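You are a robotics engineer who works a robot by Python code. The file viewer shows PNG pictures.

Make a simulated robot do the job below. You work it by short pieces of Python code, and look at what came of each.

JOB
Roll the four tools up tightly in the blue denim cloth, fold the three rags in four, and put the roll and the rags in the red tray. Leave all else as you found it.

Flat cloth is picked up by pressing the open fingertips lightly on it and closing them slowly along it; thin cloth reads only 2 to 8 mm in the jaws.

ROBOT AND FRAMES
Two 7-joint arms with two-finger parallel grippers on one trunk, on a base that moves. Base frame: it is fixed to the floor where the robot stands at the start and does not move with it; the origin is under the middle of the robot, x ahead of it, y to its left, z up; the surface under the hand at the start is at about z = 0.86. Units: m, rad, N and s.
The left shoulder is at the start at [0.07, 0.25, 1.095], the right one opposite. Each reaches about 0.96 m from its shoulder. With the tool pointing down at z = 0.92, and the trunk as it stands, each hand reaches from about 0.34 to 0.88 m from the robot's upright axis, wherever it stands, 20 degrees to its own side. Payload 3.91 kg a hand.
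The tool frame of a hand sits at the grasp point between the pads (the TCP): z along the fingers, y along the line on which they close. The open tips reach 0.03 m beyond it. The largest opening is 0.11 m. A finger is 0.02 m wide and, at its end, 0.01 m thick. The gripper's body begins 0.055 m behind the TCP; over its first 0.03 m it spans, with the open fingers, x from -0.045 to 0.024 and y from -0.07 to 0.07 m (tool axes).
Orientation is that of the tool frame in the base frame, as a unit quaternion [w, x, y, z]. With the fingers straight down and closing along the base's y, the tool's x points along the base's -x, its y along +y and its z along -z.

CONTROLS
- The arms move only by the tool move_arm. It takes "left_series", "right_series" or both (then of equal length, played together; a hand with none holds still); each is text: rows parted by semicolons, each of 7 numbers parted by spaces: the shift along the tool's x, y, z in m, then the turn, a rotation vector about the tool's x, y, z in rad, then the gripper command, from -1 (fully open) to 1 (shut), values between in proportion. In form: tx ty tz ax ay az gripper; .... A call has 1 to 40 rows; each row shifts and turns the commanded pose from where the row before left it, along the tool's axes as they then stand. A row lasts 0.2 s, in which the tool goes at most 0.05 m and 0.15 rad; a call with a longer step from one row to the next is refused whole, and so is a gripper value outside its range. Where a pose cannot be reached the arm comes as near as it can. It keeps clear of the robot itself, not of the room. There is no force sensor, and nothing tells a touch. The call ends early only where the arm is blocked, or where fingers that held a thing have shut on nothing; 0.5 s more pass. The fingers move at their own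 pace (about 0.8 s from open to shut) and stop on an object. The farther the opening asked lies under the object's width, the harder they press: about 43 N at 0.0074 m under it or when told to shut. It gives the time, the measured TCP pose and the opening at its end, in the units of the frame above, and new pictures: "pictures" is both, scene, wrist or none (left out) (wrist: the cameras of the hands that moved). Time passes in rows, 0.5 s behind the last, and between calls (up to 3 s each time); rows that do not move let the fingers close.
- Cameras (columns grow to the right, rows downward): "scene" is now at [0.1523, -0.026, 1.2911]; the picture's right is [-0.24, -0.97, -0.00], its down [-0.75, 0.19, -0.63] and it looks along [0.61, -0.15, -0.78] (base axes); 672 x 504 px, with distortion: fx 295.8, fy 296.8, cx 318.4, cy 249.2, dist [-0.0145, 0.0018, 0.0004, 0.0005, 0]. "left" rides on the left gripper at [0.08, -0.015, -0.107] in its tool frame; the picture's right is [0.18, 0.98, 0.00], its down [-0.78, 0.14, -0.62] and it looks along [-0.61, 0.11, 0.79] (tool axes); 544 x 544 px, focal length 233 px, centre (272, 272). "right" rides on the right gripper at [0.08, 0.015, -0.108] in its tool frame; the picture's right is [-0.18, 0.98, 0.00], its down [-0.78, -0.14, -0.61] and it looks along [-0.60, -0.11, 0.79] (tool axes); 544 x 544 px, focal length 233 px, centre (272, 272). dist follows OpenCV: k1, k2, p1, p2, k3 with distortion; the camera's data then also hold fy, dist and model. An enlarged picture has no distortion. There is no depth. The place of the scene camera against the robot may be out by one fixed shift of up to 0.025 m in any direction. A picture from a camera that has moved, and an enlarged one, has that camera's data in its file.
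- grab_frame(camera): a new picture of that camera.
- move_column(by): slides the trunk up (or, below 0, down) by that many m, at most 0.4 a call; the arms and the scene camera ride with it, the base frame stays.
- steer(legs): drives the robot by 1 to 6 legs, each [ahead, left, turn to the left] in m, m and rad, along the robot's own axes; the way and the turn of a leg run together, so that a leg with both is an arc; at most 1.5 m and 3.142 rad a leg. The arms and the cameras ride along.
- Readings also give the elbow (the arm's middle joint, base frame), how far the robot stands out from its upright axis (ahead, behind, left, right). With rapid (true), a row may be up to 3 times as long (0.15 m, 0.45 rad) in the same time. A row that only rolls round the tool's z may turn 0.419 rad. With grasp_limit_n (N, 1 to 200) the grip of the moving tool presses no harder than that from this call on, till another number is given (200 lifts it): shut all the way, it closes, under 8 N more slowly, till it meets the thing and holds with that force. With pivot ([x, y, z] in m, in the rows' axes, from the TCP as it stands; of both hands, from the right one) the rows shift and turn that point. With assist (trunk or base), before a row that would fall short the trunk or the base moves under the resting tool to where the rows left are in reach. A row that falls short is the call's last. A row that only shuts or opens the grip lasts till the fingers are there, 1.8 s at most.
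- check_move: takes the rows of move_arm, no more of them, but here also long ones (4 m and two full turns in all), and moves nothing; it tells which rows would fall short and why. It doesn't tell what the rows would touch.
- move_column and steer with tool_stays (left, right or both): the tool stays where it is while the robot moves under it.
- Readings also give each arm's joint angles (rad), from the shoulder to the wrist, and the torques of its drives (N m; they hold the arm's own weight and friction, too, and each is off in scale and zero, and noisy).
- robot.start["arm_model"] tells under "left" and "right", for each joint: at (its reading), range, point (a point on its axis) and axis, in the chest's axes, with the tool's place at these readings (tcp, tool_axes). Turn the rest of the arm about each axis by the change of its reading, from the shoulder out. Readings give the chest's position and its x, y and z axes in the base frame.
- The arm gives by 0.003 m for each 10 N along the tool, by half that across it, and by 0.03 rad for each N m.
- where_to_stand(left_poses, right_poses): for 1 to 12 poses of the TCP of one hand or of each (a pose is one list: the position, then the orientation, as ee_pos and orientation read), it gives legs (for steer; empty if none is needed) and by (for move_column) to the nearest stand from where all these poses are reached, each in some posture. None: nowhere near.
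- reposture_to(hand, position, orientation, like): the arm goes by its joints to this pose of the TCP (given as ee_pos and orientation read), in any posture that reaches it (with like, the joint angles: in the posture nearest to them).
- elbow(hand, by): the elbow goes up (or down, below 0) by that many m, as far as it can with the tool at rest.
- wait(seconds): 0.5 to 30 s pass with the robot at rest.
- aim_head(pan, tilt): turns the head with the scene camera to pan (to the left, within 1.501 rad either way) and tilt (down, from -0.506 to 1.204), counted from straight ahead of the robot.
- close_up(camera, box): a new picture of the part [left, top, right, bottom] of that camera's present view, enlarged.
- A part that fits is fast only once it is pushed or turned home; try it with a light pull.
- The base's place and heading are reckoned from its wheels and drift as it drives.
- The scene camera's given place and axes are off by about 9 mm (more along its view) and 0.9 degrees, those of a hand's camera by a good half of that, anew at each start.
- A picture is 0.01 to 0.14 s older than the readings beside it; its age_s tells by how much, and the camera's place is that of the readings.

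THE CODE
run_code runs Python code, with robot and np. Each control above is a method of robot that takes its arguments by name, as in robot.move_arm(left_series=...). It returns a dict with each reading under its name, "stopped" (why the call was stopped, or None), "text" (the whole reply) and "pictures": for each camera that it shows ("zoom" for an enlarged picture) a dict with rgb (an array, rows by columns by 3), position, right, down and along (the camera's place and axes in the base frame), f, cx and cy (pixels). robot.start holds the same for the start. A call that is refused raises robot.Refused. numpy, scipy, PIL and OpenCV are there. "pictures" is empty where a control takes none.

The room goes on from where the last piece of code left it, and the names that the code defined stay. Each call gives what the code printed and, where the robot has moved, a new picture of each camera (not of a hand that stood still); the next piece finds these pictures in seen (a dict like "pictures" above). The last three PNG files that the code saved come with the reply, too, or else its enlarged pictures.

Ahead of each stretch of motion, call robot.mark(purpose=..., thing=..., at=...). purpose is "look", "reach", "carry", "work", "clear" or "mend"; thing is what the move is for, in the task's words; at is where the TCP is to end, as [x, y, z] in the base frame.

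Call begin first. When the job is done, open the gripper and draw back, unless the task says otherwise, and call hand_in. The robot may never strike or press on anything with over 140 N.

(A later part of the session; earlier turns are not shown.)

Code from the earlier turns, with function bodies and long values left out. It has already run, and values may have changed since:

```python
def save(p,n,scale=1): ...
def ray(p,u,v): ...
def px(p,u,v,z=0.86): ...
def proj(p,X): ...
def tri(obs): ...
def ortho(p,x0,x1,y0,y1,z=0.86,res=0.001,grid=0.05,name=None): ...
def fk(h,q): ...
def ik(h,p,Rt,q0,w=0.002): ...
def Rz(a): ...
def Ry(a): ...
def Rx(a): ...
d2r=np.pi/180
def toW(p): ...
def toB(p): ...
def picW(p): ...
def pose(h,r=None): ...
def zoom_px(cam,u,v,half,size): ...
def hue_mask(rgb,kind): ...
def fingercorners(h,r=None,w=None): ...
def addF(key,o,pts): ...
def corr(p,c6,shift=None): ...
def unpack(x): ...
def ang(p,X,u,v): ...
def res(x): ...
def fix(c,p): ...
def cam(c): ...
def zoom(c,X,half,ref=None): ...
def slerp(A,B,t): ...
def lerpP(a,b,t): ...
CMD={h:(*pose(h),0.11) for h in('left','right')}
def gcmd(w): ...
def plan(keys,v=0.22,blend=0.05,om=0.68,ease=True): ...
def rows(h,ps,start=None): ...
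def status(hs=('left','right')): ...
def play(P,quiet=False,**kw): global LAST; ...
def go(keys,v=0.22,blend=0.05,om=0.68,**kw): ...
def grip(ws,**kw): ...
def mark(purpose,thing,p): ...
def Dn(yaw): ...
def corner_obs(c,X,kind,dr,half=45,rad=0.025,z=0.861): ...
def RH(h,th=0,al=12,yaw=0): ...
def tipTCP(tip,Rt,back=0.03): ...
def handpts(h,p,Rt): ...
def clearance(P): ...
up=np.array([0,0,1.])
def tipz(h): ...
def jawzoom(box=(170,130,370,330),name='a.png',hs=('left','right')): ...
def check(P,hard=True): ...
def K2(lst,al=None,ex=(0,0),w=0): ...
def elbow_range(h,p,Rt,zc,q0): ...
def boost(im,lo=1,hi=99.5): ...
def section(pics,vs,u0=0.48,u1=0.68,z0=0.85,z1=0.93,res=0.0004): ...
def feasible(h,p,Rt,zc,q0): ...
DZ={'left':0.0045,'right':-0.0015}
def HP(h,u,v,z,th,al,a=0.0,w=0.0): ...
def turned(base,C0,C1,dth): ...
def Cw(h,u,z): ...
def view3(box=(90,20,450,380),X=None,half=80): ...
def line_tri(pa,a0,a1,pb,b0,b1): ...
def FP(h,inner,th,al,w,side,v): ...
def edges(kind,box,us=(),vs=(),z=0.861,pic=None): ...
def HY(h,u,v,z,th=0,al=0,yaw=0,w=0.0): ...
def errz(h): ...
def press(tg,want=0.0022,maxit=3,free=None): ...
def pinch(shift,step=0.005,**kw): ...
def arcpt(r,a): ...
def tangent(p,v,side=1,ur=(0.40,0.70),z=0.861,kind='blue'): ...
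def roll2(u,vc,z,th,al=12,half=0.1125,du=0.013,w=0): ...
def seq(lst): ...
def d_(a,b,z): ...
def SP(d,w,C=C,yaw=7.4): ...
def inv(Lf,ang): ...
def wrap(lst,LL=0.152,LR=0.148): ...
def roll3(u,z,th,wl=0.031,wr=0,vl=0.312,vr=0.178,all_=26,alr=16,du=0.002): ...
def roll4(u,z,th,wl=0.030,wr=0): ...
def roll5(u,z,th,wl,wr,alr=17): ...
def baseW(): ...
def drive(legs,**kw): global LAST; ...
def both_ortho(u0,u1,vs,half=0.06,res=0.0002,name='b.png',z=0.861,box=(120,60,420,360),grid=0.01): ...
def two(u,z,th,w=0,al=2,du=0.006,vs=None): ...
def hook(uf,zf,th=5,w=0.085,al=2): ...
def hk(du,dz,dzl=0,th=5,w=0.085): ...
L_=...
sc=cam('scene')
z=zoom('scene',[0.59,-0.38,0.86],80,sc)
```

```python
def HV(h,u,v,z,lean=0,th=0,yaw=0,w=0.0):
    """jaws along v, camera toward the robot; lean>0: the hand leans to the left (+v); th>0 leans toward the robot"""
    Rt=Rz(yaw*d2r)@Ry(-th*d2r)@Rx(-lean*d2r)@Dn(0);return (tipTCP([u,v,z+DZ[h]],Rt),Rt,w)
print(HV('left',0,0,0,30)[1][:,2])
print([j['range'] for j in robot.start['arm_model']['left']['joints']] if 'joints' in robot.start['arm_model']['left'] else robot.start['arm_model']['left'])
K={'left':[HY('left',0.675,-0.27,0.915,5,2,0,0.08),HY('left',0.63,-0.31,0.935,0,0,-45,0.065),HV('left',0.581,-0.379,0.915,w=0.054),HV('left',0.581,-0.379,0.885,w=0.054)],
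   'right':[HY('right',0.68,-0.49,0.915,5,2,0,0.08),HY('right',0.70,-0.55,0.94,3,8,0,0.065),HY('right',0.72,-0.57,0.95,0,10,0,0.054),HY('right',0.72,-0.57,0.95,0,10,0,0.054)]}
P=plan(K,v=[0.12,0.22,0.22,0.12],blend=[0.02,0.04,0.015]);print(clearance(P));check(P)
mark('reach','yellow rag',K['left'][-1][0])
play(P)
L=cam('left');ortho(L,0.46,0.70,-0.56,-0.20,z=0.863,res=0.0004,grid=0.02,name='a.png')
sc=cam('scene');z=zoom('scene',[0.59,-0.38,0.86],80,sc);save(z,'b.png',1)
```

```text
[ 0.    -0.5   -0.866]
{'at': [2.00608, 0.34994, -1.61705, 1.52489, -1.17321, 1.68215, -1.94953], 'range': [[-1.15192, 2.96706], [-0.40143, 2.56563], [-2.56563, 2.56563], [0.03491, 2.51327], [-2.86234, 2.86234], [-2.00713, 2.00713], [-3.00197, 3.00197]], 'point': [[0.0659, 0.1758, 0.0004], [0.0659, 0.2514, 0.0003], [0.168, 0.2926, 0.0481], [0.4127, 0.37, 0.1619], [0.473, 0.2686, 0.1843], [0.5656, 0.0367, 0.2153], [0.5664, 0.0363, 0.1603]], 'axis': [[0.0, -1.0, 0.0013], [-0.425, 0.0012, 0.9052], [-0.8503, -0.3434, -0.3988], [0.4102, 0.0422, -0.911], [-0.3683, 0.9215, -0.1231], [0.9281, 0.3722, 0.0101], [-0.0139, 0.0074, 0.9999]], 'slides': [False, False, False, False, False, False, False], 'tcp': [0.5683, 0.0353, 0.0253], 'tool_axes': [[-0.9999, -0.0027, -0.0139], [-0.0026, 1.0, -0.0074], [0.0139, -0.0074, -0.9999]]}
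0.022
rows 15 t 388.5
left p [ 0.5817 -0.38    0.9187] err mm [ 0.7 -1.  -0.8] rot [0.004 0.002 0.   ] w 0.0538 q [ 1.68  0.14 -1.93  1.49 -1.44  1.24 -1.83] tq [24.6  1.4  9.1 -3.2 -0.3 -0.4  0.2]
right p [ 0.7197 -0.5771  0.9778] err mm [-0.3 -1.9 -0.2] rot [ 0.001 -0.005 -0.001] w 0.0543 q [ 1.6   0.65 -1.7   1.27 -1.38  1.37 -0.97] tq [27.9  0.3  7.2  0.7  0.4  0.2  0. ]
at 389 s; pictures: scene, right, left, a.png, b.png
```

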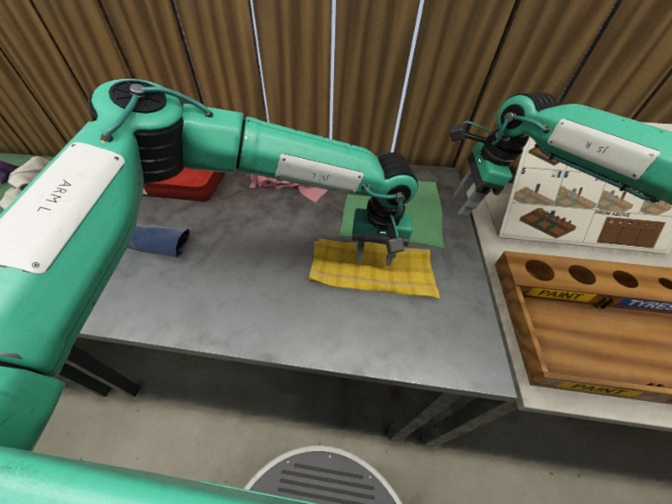

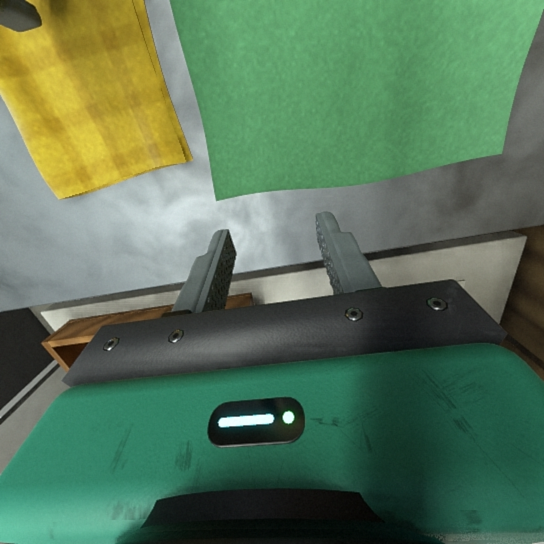

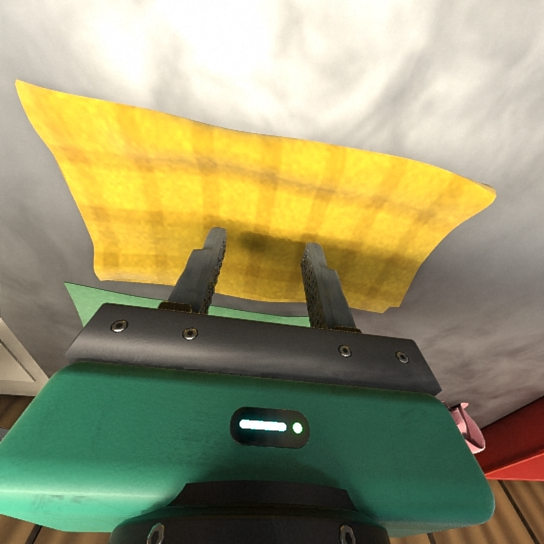

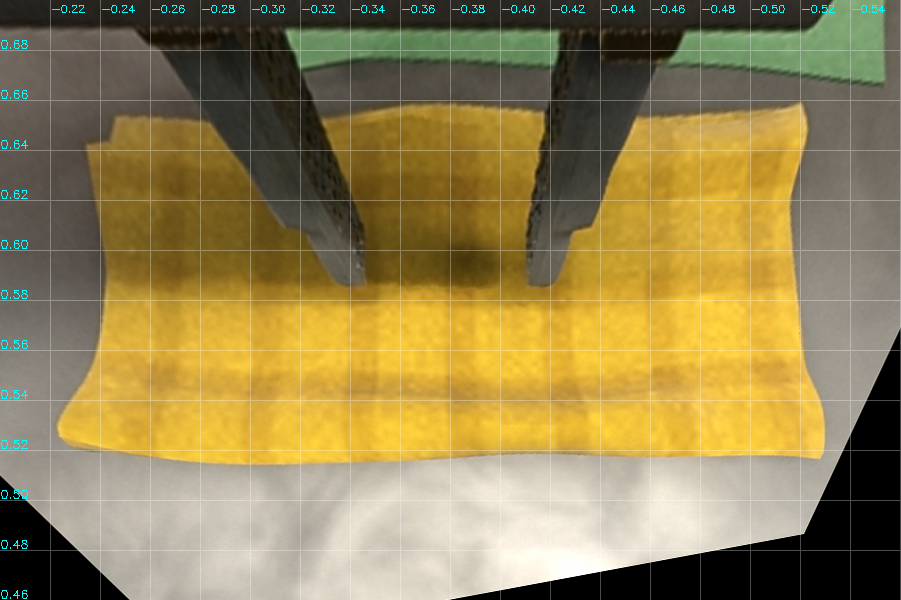

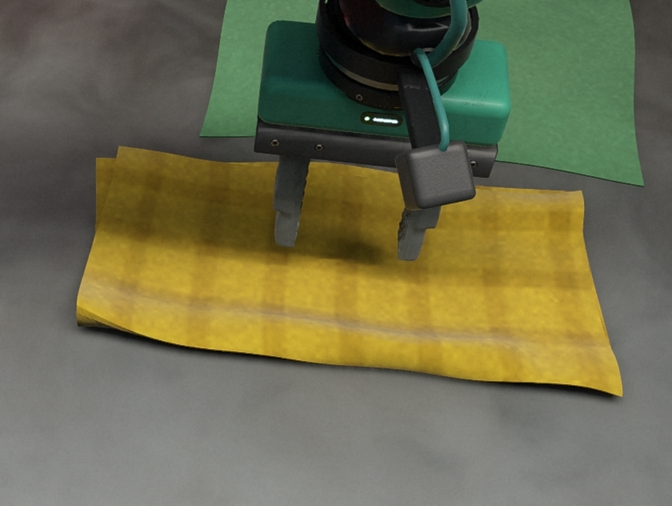

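```python
t=HV('left',0.583,-0.378,0.8585,w=0.054)
mark('reach','yellow rag',t[0])
go({'left':[HV('left',0.583,-0.378,0.868,w=0.054),t]},v=[0.1,0.035],blend=0,quiet=True)
print(round(1000*errz('left'),1),tipz('left'))
if errz('left')<0.0018: play({'left':[(t[0]-up*(0.003-max(errz('left'),0)),t[1],t[2])]},quiet=True);print(round(1000*errz('left'),1))
pinch({'left':[0,0,0]},step=0.006)
sc=cam('scene');z=zoom('scene',[0.59,-0.38,0.86],80,sc);save(z,'b.png',1)
```

```text
2.8 [ 0.5834 -0.379   0.8658]
rows 10 t 392.8
left p [ 0.5834 -0.379   0.8957] err mm [ 0.4 -1.   2.7] rot [-0.002 -0.006 -0.002] w 0.0021 q [ 1.64  0.13 -1.95  1.48 -1.47  1.21 -1.83] tq [21.   0.3  6.5 -2.6 -0.3 -0.3  0.2]
at 393 s; pictures: scene, left, b.png
```

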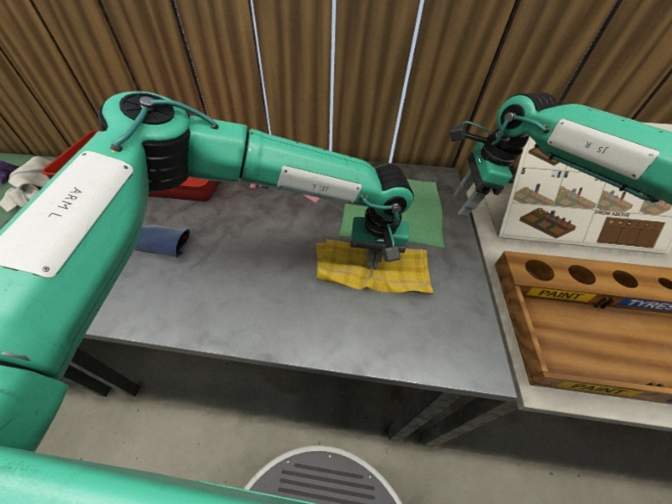

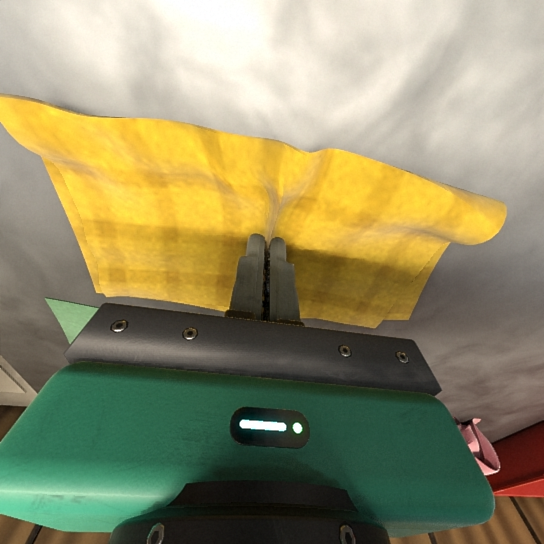

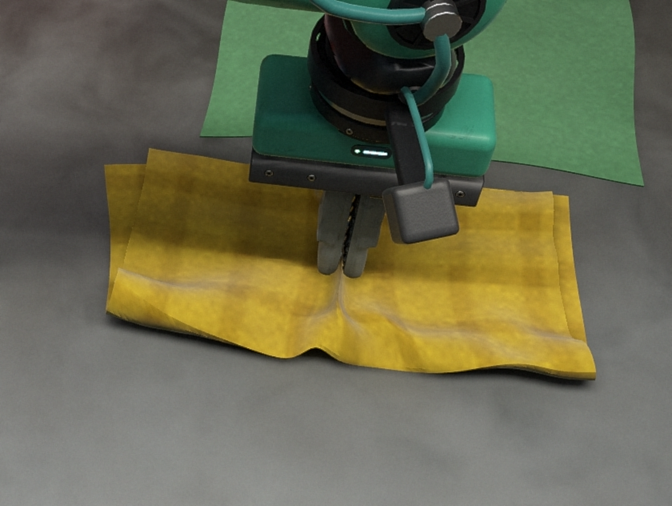

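```python
p,Rt,_=CMD['left']
mark('mend','yellow rag',p)
play({'left':[(p+up*0.001,Rt,w) for w in (0.012,0.022,0.032,0.042,0.05,0.056)]})
sc=cam('scene');z=zoom('scene',[0.59,-0.38,0.86],80,sc);save(z,'b.png',1)
L=cam('left');ortho(L,0.46,0.70,-0.56,-0.20,z=0.863,res=0.0004,grid=0.02,name='a.png');
```

```text
rows 6 t 395.4
left p [ 0.5839 -0.379   0.8958] err mm [ 0.9 -1.   1.8] rot [-0.004  0.002  0.   ] w 0.056 q [ 1.64  0.13 -1.95  1.47 -1.46  1.21 -1.84] tq [22.1  0.2  7.6 -2.6 -0.2 -0.4  0.2]
at 395 s; pictures: scene, left, b.png, a.png
```

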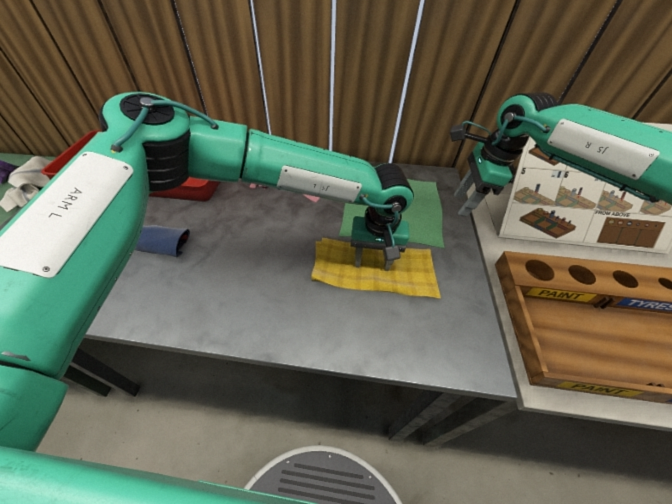

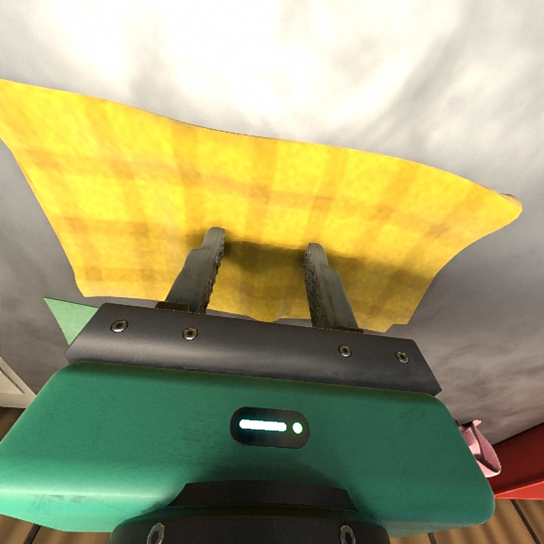

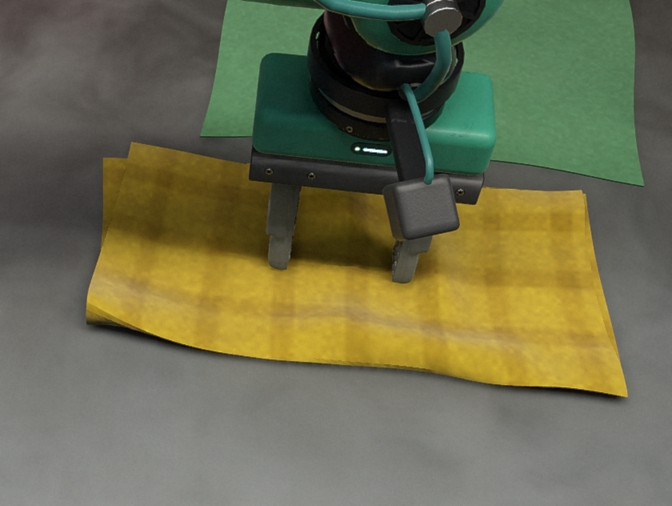

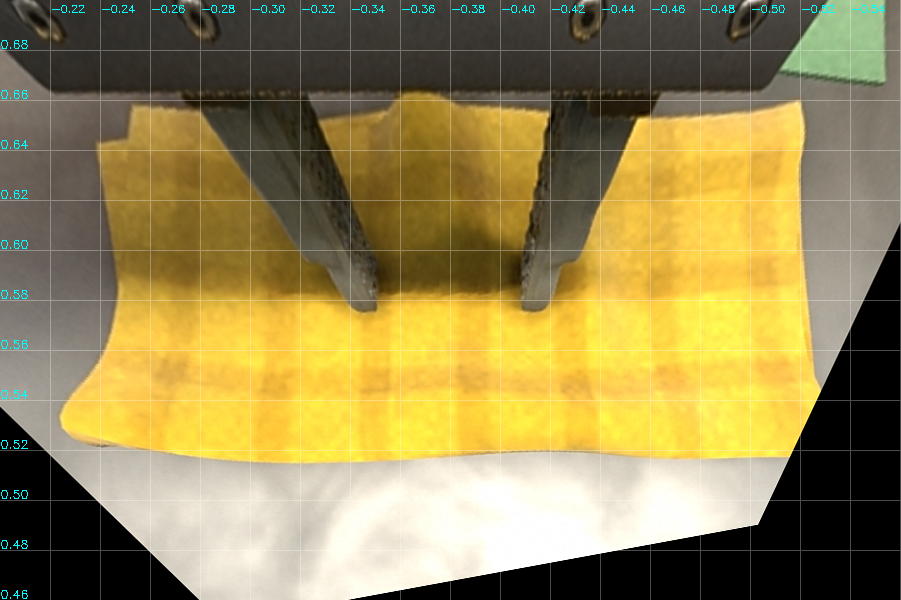

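```python
def SV(h,u,vf,zf,L,w,side=1,yaw=0):
    """scoop pose, jaws along v: the inner tip edge of the finger on side (+1 left, -1 right) at (u,vf,zf); the hand leans L to that side"""
    return HV(h,u,vf-side*w/2*np.cos(L*d2r),zf+w/2*np.sin(L*d2r),side*L,0,yaw,w)
us=0.590
K={'left':[HV('left',0.584,-0.376,0.885,w=0.058),SV('left',us,-0.245,0.89,5.5,0.085),SV('left',us,-0.236,0.868,5.5,0.085),SV('left',us,-0.237,0.8582,5.5,0.085)],
   'right':[HY('right',0.71,-0.60,0.96,0,10,0,0.054),HY('right',0.60,-0.80,1.02,0,10,0,0.054),HY('right',0.58,-0.83,1.03,0,10,0,0.054),HY('right',0.58,-0.83,1.03,0,10,0,0.054)]}
P=plan(K,v=[0.12,0.24,0.12,0.035],blend=[0.012,0.015,0.003]);print(clearance(P));check(P)
mark('reach','yellow rag',K['left'][-1][0])
play(P)
L=cam('left');ortho(L,0.50,0.68,-0.36,-0.18,z=0.862,res=0.0003,grid=0.01,name='a.png');
Z=jawzoom((152,140,392,380),'b.png',('left',))
```

```text
0.132
rows 11 t 398.0
left p [ 0.59   -0.2769  0.8983] err mm [ 0.  -0.5  1.7] rot [ 0.008  0.001 -0.002] w 0.0859 q [ 1.66  0.4  -1.97  1.64 -1.48  1.12 -1.95] tq [22.1 -0.5  8.2 -2.5 -0.1 -0.6  0.2]
right p [ 0.5792 -0.8375  1.0572] err mm [-0.8 -2.2 -0.8] rot [ 0.007  0.001 -0.002] w 0.0543 q [ 1.74  1.25 -1.66  1.54 -1.35  1.59 -1.27] tq [16.9 -2.6  7.2  1.   0.4  0.2  0.1]
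at 398 s; pictures: scene, right, left, a.png, b.png
```

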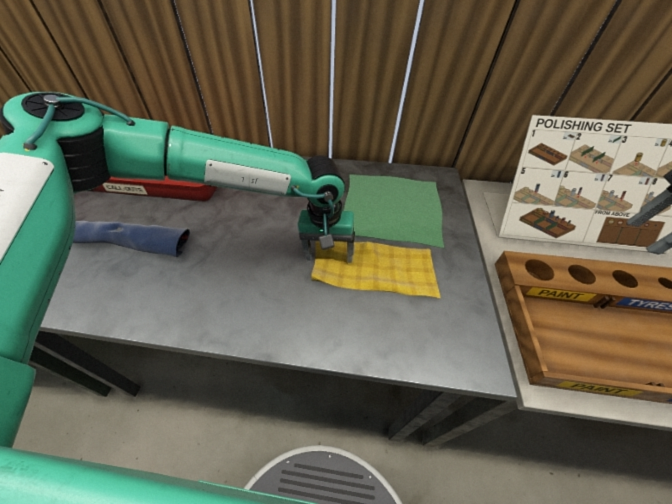

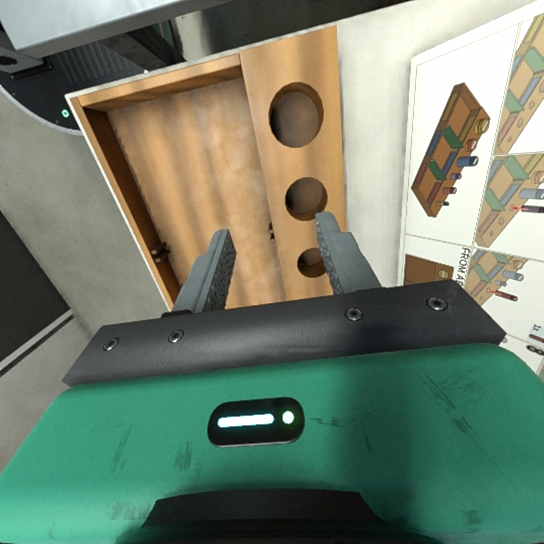

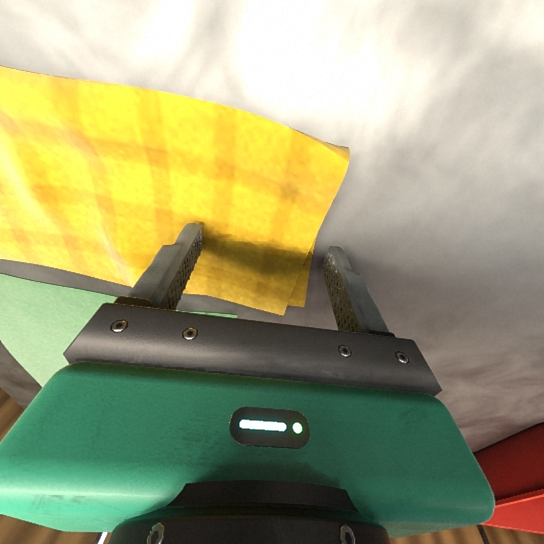

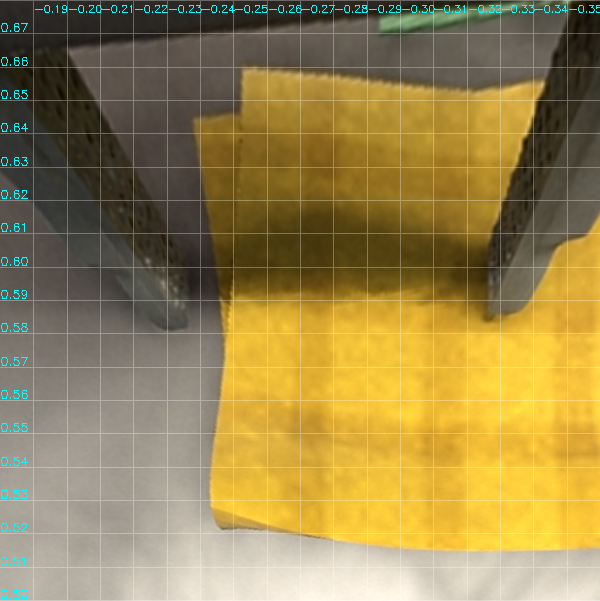

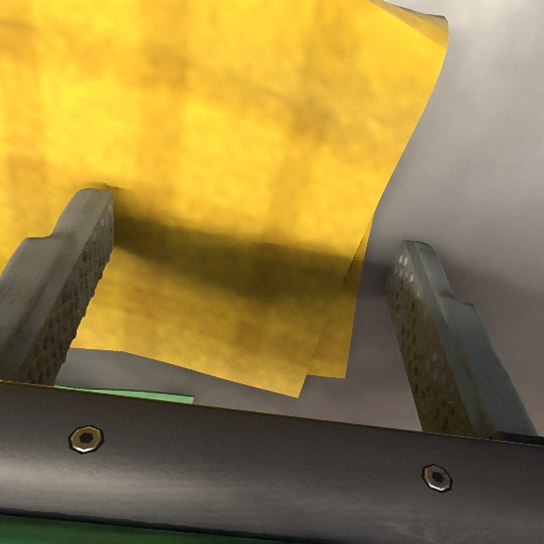

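```python
def scoop_rows(f,e,z0,w=0.085,wend=0.05):
    """f(d,z,L,w): pose with the hook d past the edge; z0 the height at which the hook touches the table"""
    T=[(-0.003,-0.0005,5.5,w),(0.002,-0.0003,5.5,w),(0.005,0.0005,6,w),(0.007,0.0035,8,w),(0.0095,0.008,13,w),(0.013,0.012,20,w),(0.017,0.013,27,w),(0.023,0.0125,35,w-0.3*(w-wend)),(0.031,0.011,42,w-0.65*(w-wend)),(0.038,0.010,43,wend)]
    return [f(e+d,z0+dz,L,ww) for d,dz,L,ww in T]
fy=lambda d,z,L,w: SV('left',us,-0.247-d,z,L,w)
Rw=scoop_rows(fy,0,0.8597)
P={'left':Rw};check(P)
mark('reach','yellow rag',Rw[-1][0])
play(P)
Z=jawzoom((122,100,422,400),'a.png',('left',))
sc=cam('scene');z=zoom('scene',[0.59,-0.36,0.86],80,sc);save(z,'b.png',1)
```

```text
rows 10 t 400.5
left p [ 0.5904 -0.2836  0.9141] err mm [ 0.4 -0.8  0.9] rot [ 0.005 -0.001  0.001] w 0.0496 q [ 1.4   0.67 -1.7   1.7  -1.23  0.75 -2.36] tq [21.2  1.5  8.8 -0.  -0.1 -0.5  0.2]
at 401 s; pictures: scene, left, a.png, b.png
```

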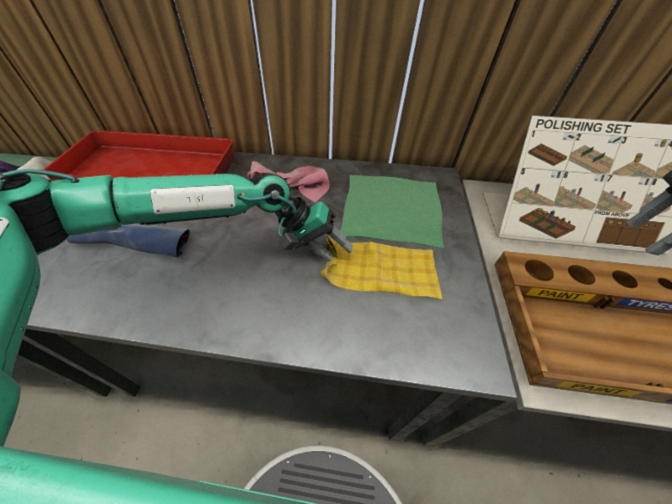

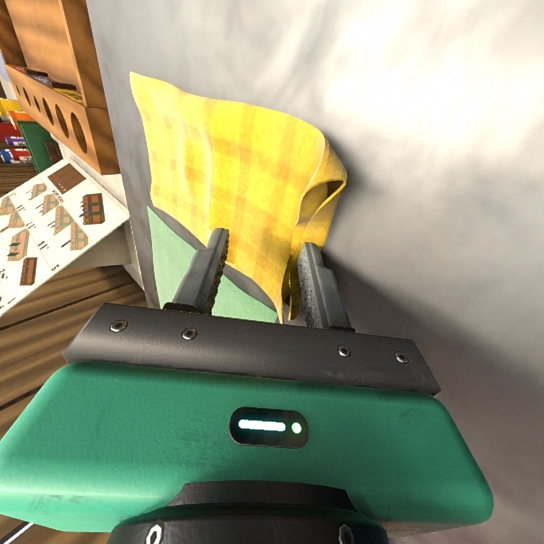

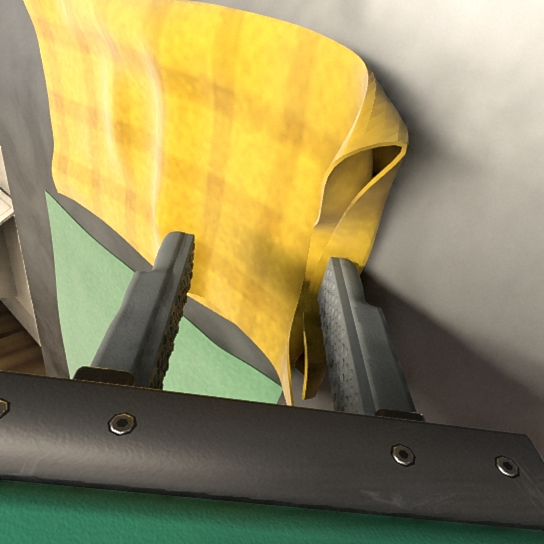

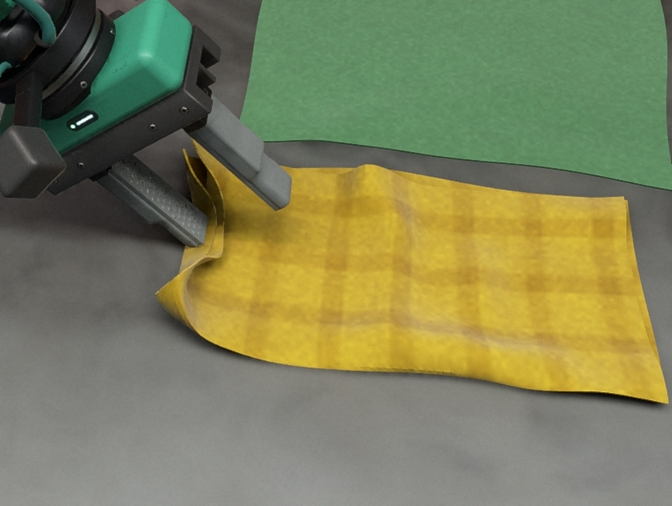

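```python
Rw=[fy(0.039,0.8695,36,0.044),fy(0.040,0.869,29,0.036),fy(0.040,0.8685,23,0.026),fy(0.040,0.868,19,0.016),fy(0.040,0.868,18,0.007),fy(0.042,0.868,18,0.0),fy(0.042,0.868,18,0.0)]
mark('reach','yellow rag',Rw[-1][0])
play({'left':Rw})
Z=jawzoom((122,100,422,400),'a.png',('left',))
sc=cam('scene');z=zoom('scene',[0.59,-0.36,0.86],80,sc);save(z,'b.png',1)
ortho(z,0.48,0.70,-0.58,-0.20,z=0.863,res=0.0004,grid=0.02,name='c.png');print(tipz('left'))
```

```text
rows 7 t 402.2
left p [ 0.5901 -0.2809  0.9008] err mm [ 0.1 -1.2 -0.2] rot [ 0.002 -0.     0.004] w 0.0 q [ 1.6   0.5  -1.9   1.68 -1.44  0.97 -2.03] tq [22.9  0.   9.8 -2.  -0.1 -0.5  0.2]
[ 0.5902 -0.2902  0.8722]
at 402 s; pictures: scene, left, a.png, b.png, c.png
```

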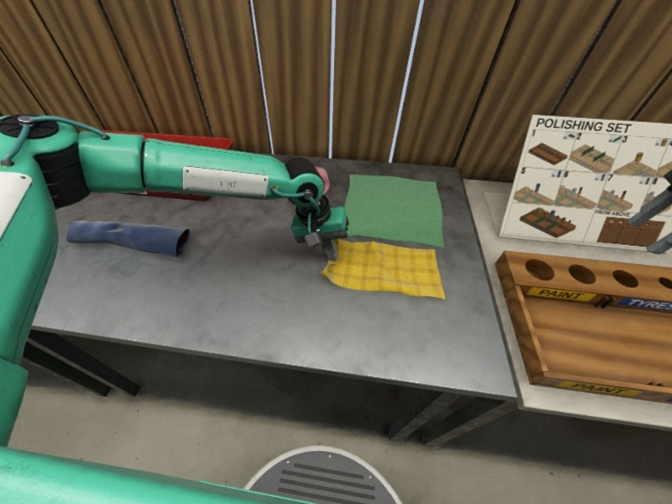

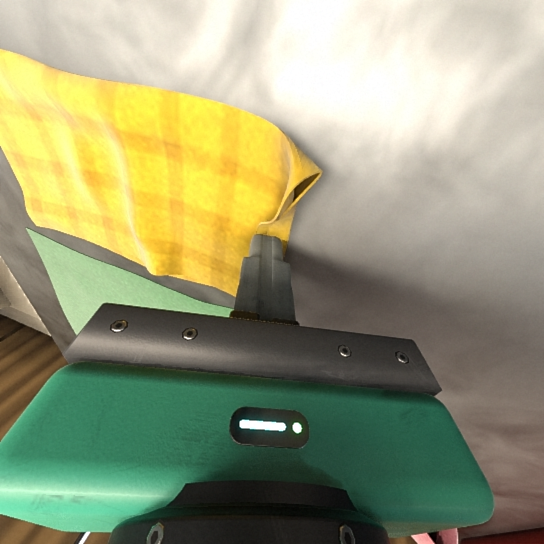

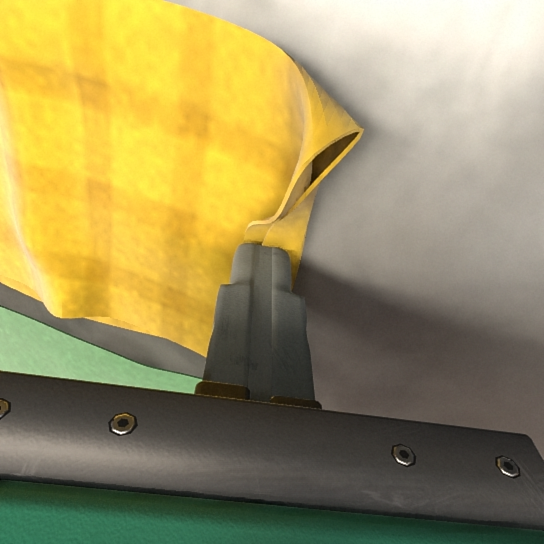

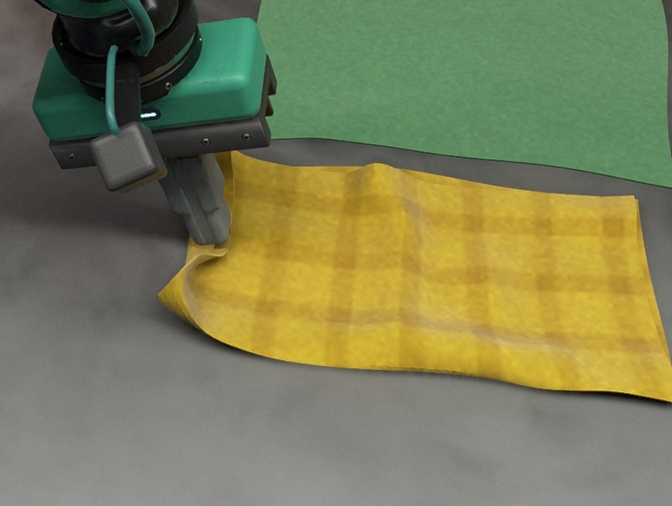

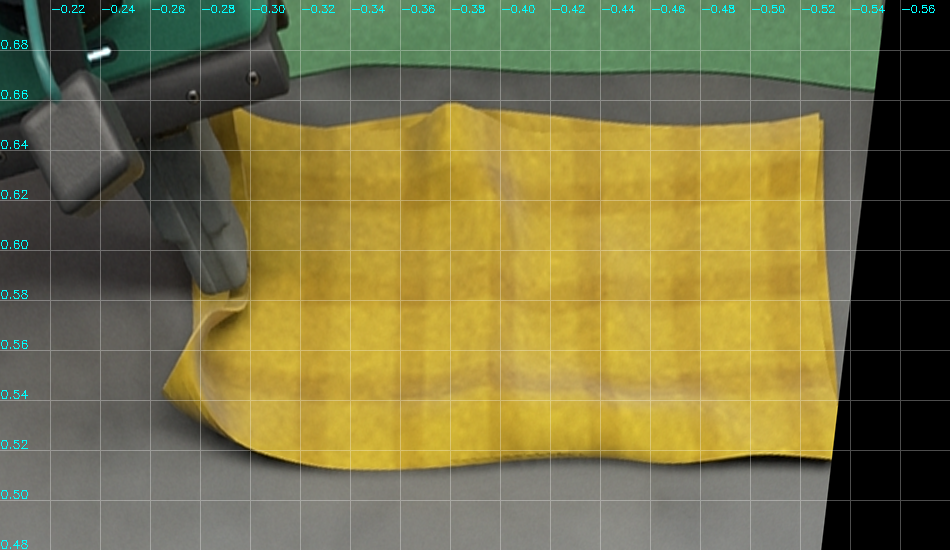

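```python
K={'left':[HV('left',us,-0.270,0.869,12,w=0.0),HV('left',us,-0.250,0.872,6,w=0.0),HV('left',us,-0.255,0.882,2,w=0.02),HV('left',us,-0.270,0.878,1,w=0.044)]}
P=plan(K,v=[0.06,0.08,0.08,0.08],blend=[0.005,0.005,0.005]);check(P)
mark('mend','yellow rag',K['left'][-1][0])
play(P)
Z=jawzoom((152,140,392,380),'a.png',('left',))
sc=cam('scene');z=zoom('scene',[0.59,-0.38,0.86],80,sc);save(z,'b.png',1)
L=cam('left');ortho(L,0.50,0.68,-0.36,-0.18,z=0.862,res=0.0003,grid=0.01,name='c.png');
```

```text
rows 6 t 403.6
left p [ 0.5902 -0.2701  0.9128] err mm [ 0.2 -0.6  0.3] rot [-0.002  0.002  0.004] w 0.0443 q [ 1.7   0.39 -1.97  1.64 -1.47  1.19 -1.93] tq [22.9  1.1  9.5 -2.8 -0.3 -0.3  0.2]
at 404 s; pictures: scene, left, a.png, b.png, c.png
```

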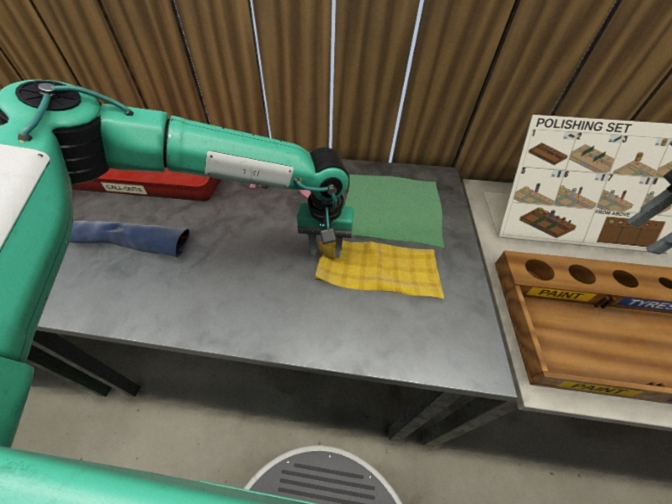

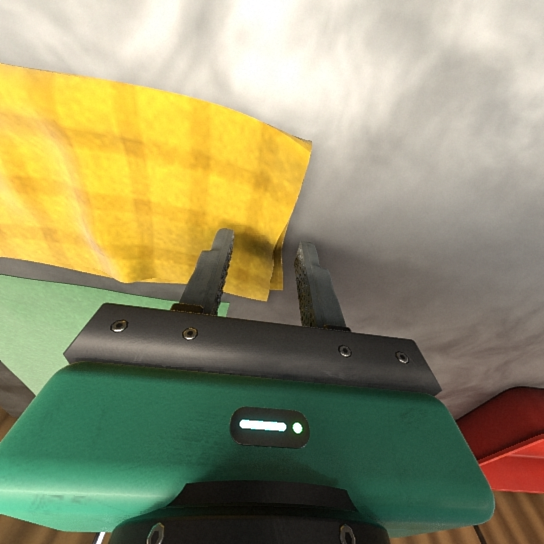

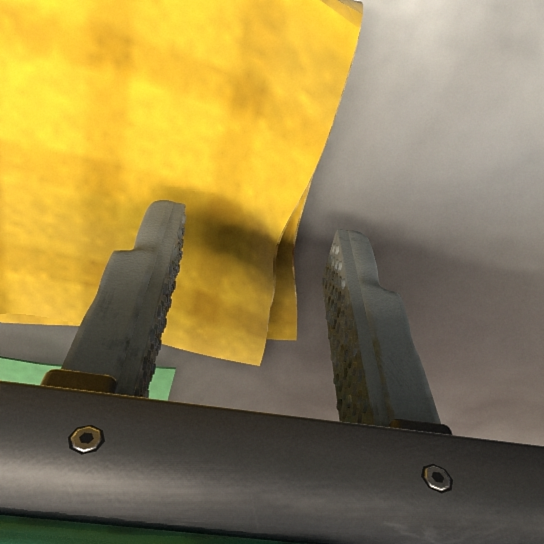

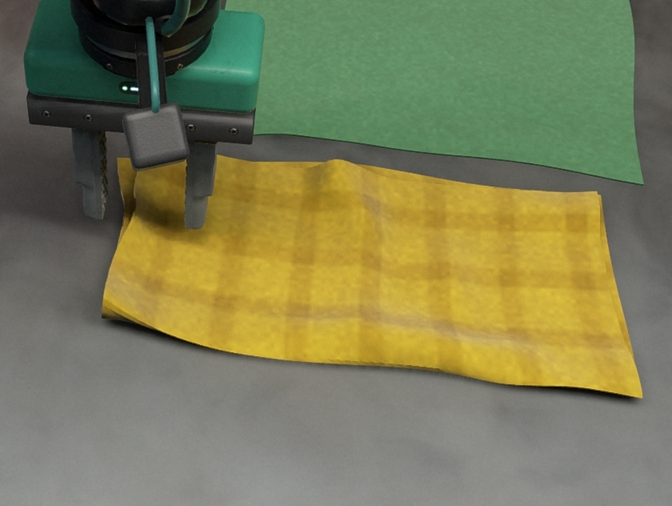

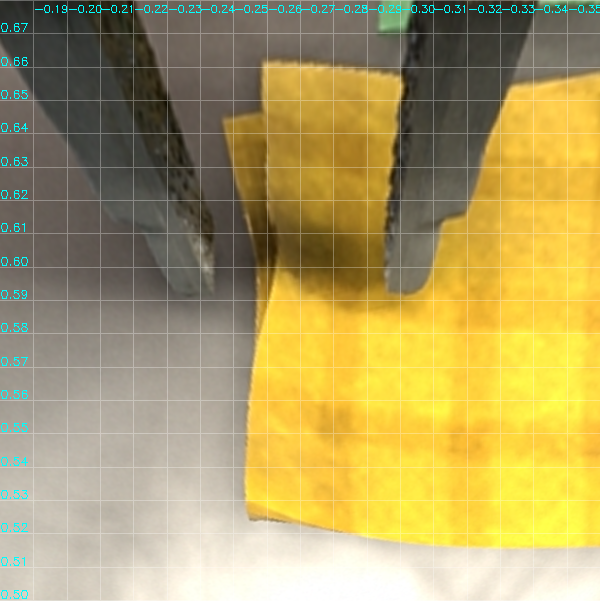

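```python
us=0.588;z0=0.8597
fy=lambda d,z,L,w: SV('left',us,-0.2575-d,z,L,w)
T=[(-0.008,0.010,5),(-0.007,0.003,8),(-0.005,-0.0006,8),(0.001,-0.0005,8),(0.0035,0.0004,8),(0.0055,0.004,9),(0.008,0.008,11),(0.011,0.011,13),(0.014,0.011,14)]
Rw=[fy(d,z0+dz,L,0.044) for d,dz,L in T]
mark('mend','yellow rag',Rw[-1][0])
play({'left':Rw})
Z=jawzoom((202,170,342,310),'a.png',('left',))
sc=cam('scene');z=zoom('scene',[0.59,-0.28,0.86],36,sc);save(z,'b.png',1)
```

```text
rows 9 t 405.8
left p [ 0.5883 -0.2865  0.9099] err mm [ 0.3 -0.9  0.3] rot [-0.001  0.002  0.001] w 0.0443 q [ 1.63  0.47 -1.9   1.68 -1.45  1.04 -1.99] tq [23.3  1.   9.2 -1.8 -0.2 -0.5  0.2]
at 406 s; pictures: scene, left, a.png, b.png
```

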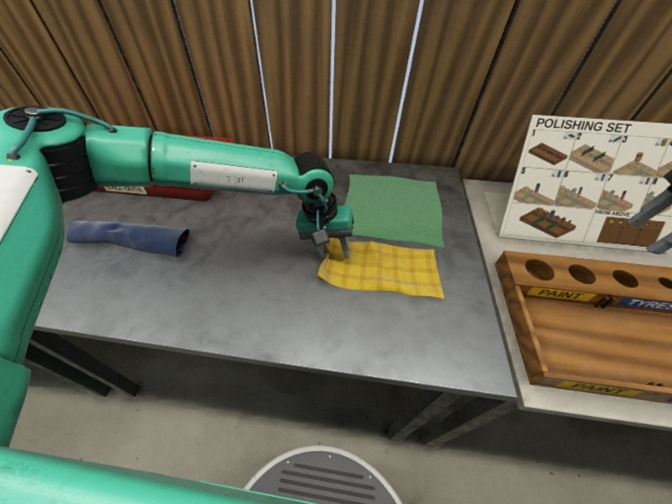

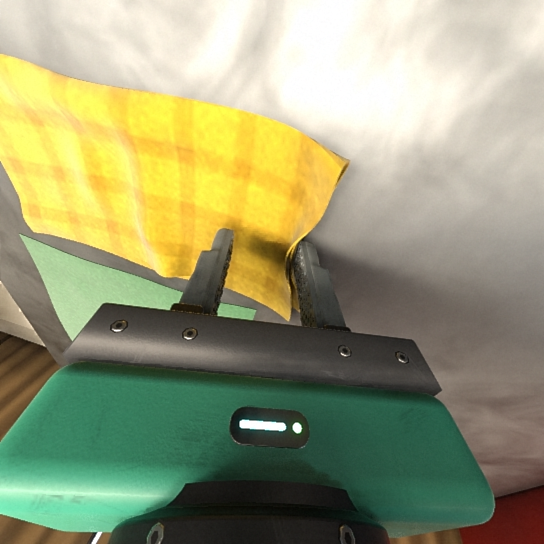

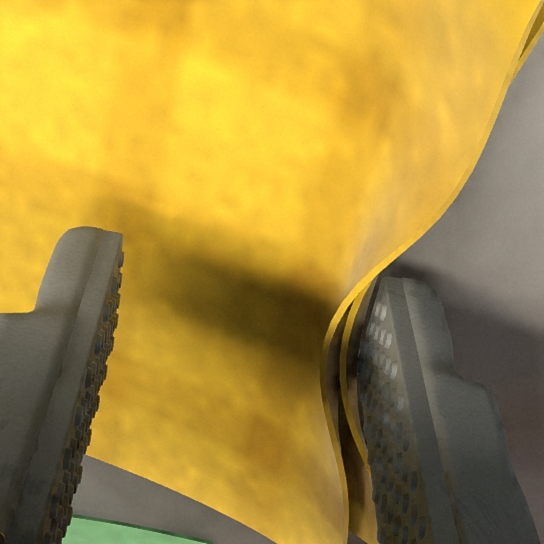

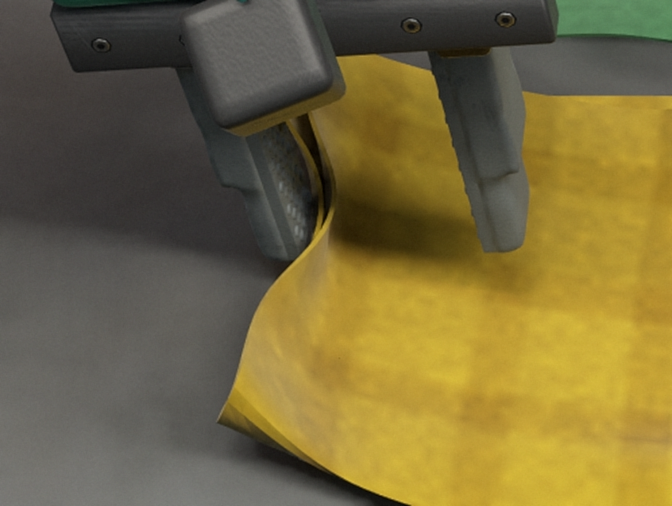

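```python
H=Z[0]
def curve_tri(pa,A,pb,B):
    # for points on curve A in picture pa, find the best match on polyline B in pb
    B=np.array(B,float);Bd=np.concatenate([np.linspace(B[i],B[i+1],15) for i in range(len(B)-1)])
    for a in A:
        best=min(((tri([(pa,*a),(pb,*b)]),tuple(b)) for b in Bd),key=lambda t:t[0][1][0])
        print(a,np.round(best[1]),best[0][0],round(best[0][1][0]*1000,1))
print('finger',tri([(H,383,279),(z,292,260)]),'other',tri([(H,123,235),(z,486,251)]))
print(tipz('left'))
for zz in (0.868,0.872,0.876,0.880,0.884): print(zz,px(H,324,365,zz),px(z,333,205,zz),'| bottom',px(H,344,365,zz),px(z,321,205,zz))
```

```text
finger (array([ 0.5854, -0.2698,  0.8627]), [np.float64(0.001851499634977641), np.float64(0.001851499634977561)]) other (array([ 0.582 , -0.3172,  0.8796]), [np.float64(0.0010590583201993222), np.float64(0.0010590583201992164)])
[ 0.5882 -0.2938  0.8808]
0.868 [ 0.6055 -0.2778  0.868 ] [ 0.5995 -0.2766  0.868 ] | bottom [ 0.6042 -0.274   0.868 ] [ 0.599  -0.2736  0.868 ]
0.872 [ 0.6028 -0.2777  0.872 ] [ 0.5962 -0.277   0.872 ] | bottom [ 0.6015 -0.2739  0.872 ] [ 0.5957 -0.274   0.872 ]
0.876 [ 0.6001 -0.2775  0.876 ] [ 0.5929 -0.2773  0.876 ] | bottom [ 0.5988 -0.2739  0.876 ] [ 0.5924 -0.2743  0.876 ]
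0.88 [ 0.5973 -0.2773  0.88  ] [ 0.5896 -0.2777  0.88  ] | bottom [ 0.5961 -0.2738  0.88  ] [ 0.5891 -0.2747  0.88  ]
0.884 [ 0.5946 -0.2771  0.884 ] [ 0.5863 -0.278   0.884 ] | bottom [ 0.5934 -0.2737  0.884 ] [ 0.5859 -0.2751  0.884 ]
at 406 s; pictures: none, as the robot has not moved
```

```python
T=[(0.0145,0.008,16,0.040),(0.0155,0.0055,18,0.032),(0.016,0.0045,18,0.022),(0.016,0.0045,18,0.013),(0.016,0.0045,18,0.005),(0.017,0.0045,18,0.0),(0.017,0.0045,18,0.0)]
Rw=[fy(d,z0+dz,L,w) for d,dz,L,w in T]
mark('mend','yellow rag',Rw[-1][0])
play({'left':Rw})
Z=jawzoom((202,170,342,310),'a.png',('left',))
sc=cam('scene');z=zoom('scene',[0.59,-0.28,0.86],36,sc);save(z,'b.png',1)
```

```text
rows 7 t 407.4
left p [ 0.5882 -0.266   0.8979] err mm [ 0.2 -0.8  0.7] rot [0.    0.002 0.002] w 0.0025 q [ 1.59  0.54 -1.9   1.7  -1.44  0.97 -2.05] tq [21.2 -0.1  8.9 -2.1 -0.2 -0.4  0.2]
at 407 s; pictures: scene, left, a.png, b.png
```

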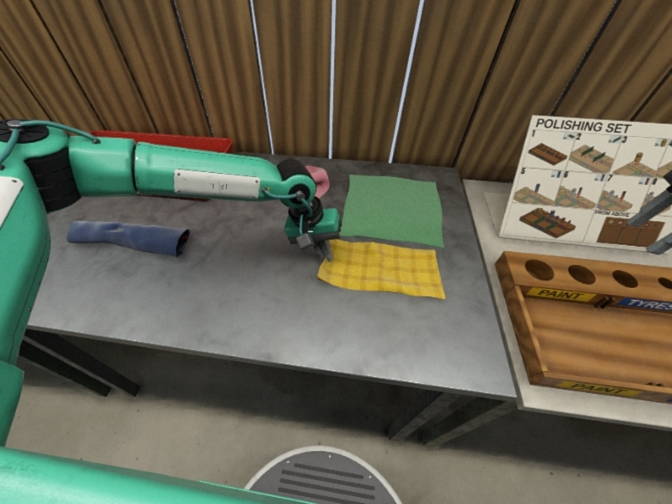

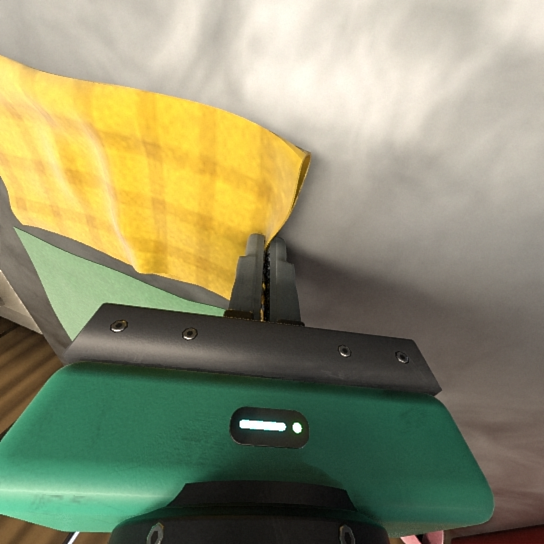

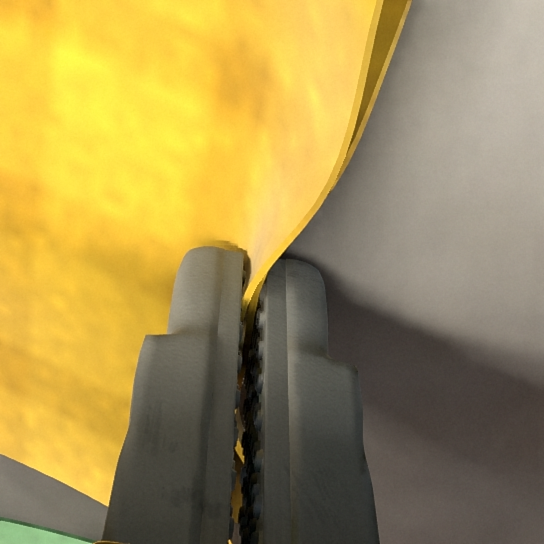

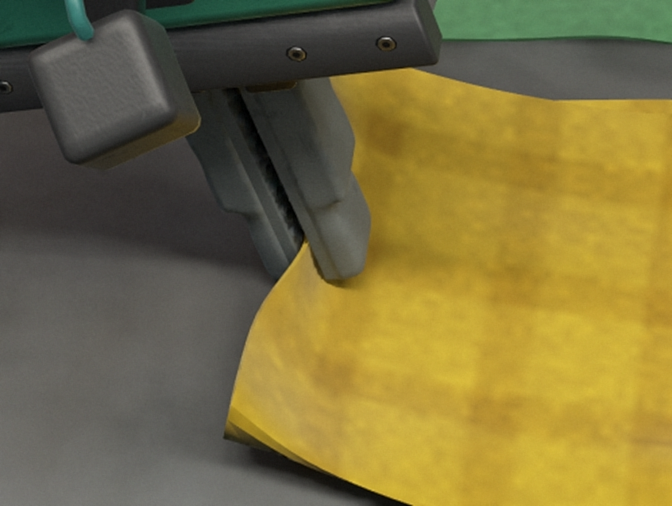

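```python
K={'left':[HV('left',0.588,-0.293,0.905,12),HV('left',0.587,-0.395,0.982,-8),HV('left',0.586,-0.495,0.925,-24),HV('left',0.586,-0.508,0.905,-27)]}
P=plan(K,v=[0.12,0.17,0.15,0.08],blend=[0.02,0.05,0.01]);print(clearance(P));check(P)
mark('work','yellow rag',K['left'][-1][0])
play(P)
Z=jawzoom((72,40,472,440),'a.png',('left',))
sc=cam('scene');z=zoom('scene',[0.59,-0.46,0.87],55,sc);save(z,'b.png',1)
```

```text
0.106
check: left hand would fall short: row 12, 13 (row 12: joint 2 at its end (1 is at the shoulder); short by 0.007 m and 0.017 rad; no clear posture reaches the last pose from here; it does with the base 0.1 m ahead and 0.0 to the left; it does with the tool turned by [-0.262, -0.035, 0.0] rad about the base axes; with assist the robot looks for a place from which the rows are in reach)
Traceback (most recent call last):
  File "code163", line 2, in <module>
    P=plan(K,v=[0.12,0.17,0.15,0.08],blend=[0.02,0.05,0.01]);print(clearance(P));check(P)
                                                                                 ~~~~~^^^
  File "code26", line 6, in check
    if hard: raise RuntimeError('not in reach')
             ^^^^^^^^^^^^^^^^^^^^^^^^^^^^^^^^^^
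RuntimeError: not in reach
at 407 s; pictures: scene
```

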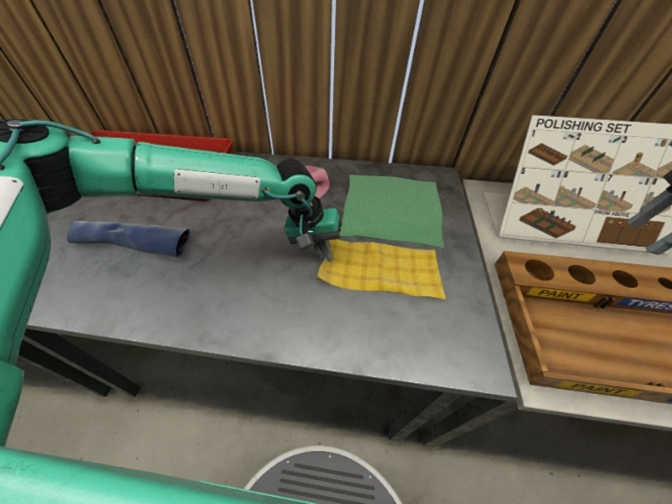

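```python
keep={h:CMD[h] for h in CMD}
mark('work','yellow rag',CMD['left'][0])
drive([[0.11,0,0]],tool_stays='both')
for h in keep: print(h,((CMD[h][0]-keep[h][0])*1000).round(1))
status()
P=plan(K,v=[0.12,0.17,0.15,0.08],blend=[0.02,0.05,0.01]);print(clearance(P));check(P)
sc=cam('scene');z=zoom('scene',[0.59,-0.40,0.86],90,sc);ortho(z,0.48,0.70,-0.58,-0.20,z=0.863,res=0.0004,grid=0.02,name='c.png');
```

```text
None [ 0.1135 -0.335   0.002 ] 410.2
left [ 1.4 -1.2  0.4]
right [ 1.  -2.4 -0.8]
left p [ 0.5894 -0.2665  0.8976] err mm [0. 0. 0.] rot [0. 0. 0.] w 0.0025 q [ 1.61  0.62 -1.96  2.04 -1.65  0.92 -1.74] tq [19.4  0.5  7.8 -1.4 -0.2 -0.4  0.2]
right p [ 0.581  -0.8376  1.0572] err mm [0. 0. 0.] rot [0. 0. 0.] w 0.0543 q [ 1.73  1.51 -1.62  1.87 -1.36  1.61 -1.2 ] tq [11.8 -2.2  7.5  0.6  0.6  0.3 -0.1]
0.109
at 410 s; pictures: scene, c.png
```

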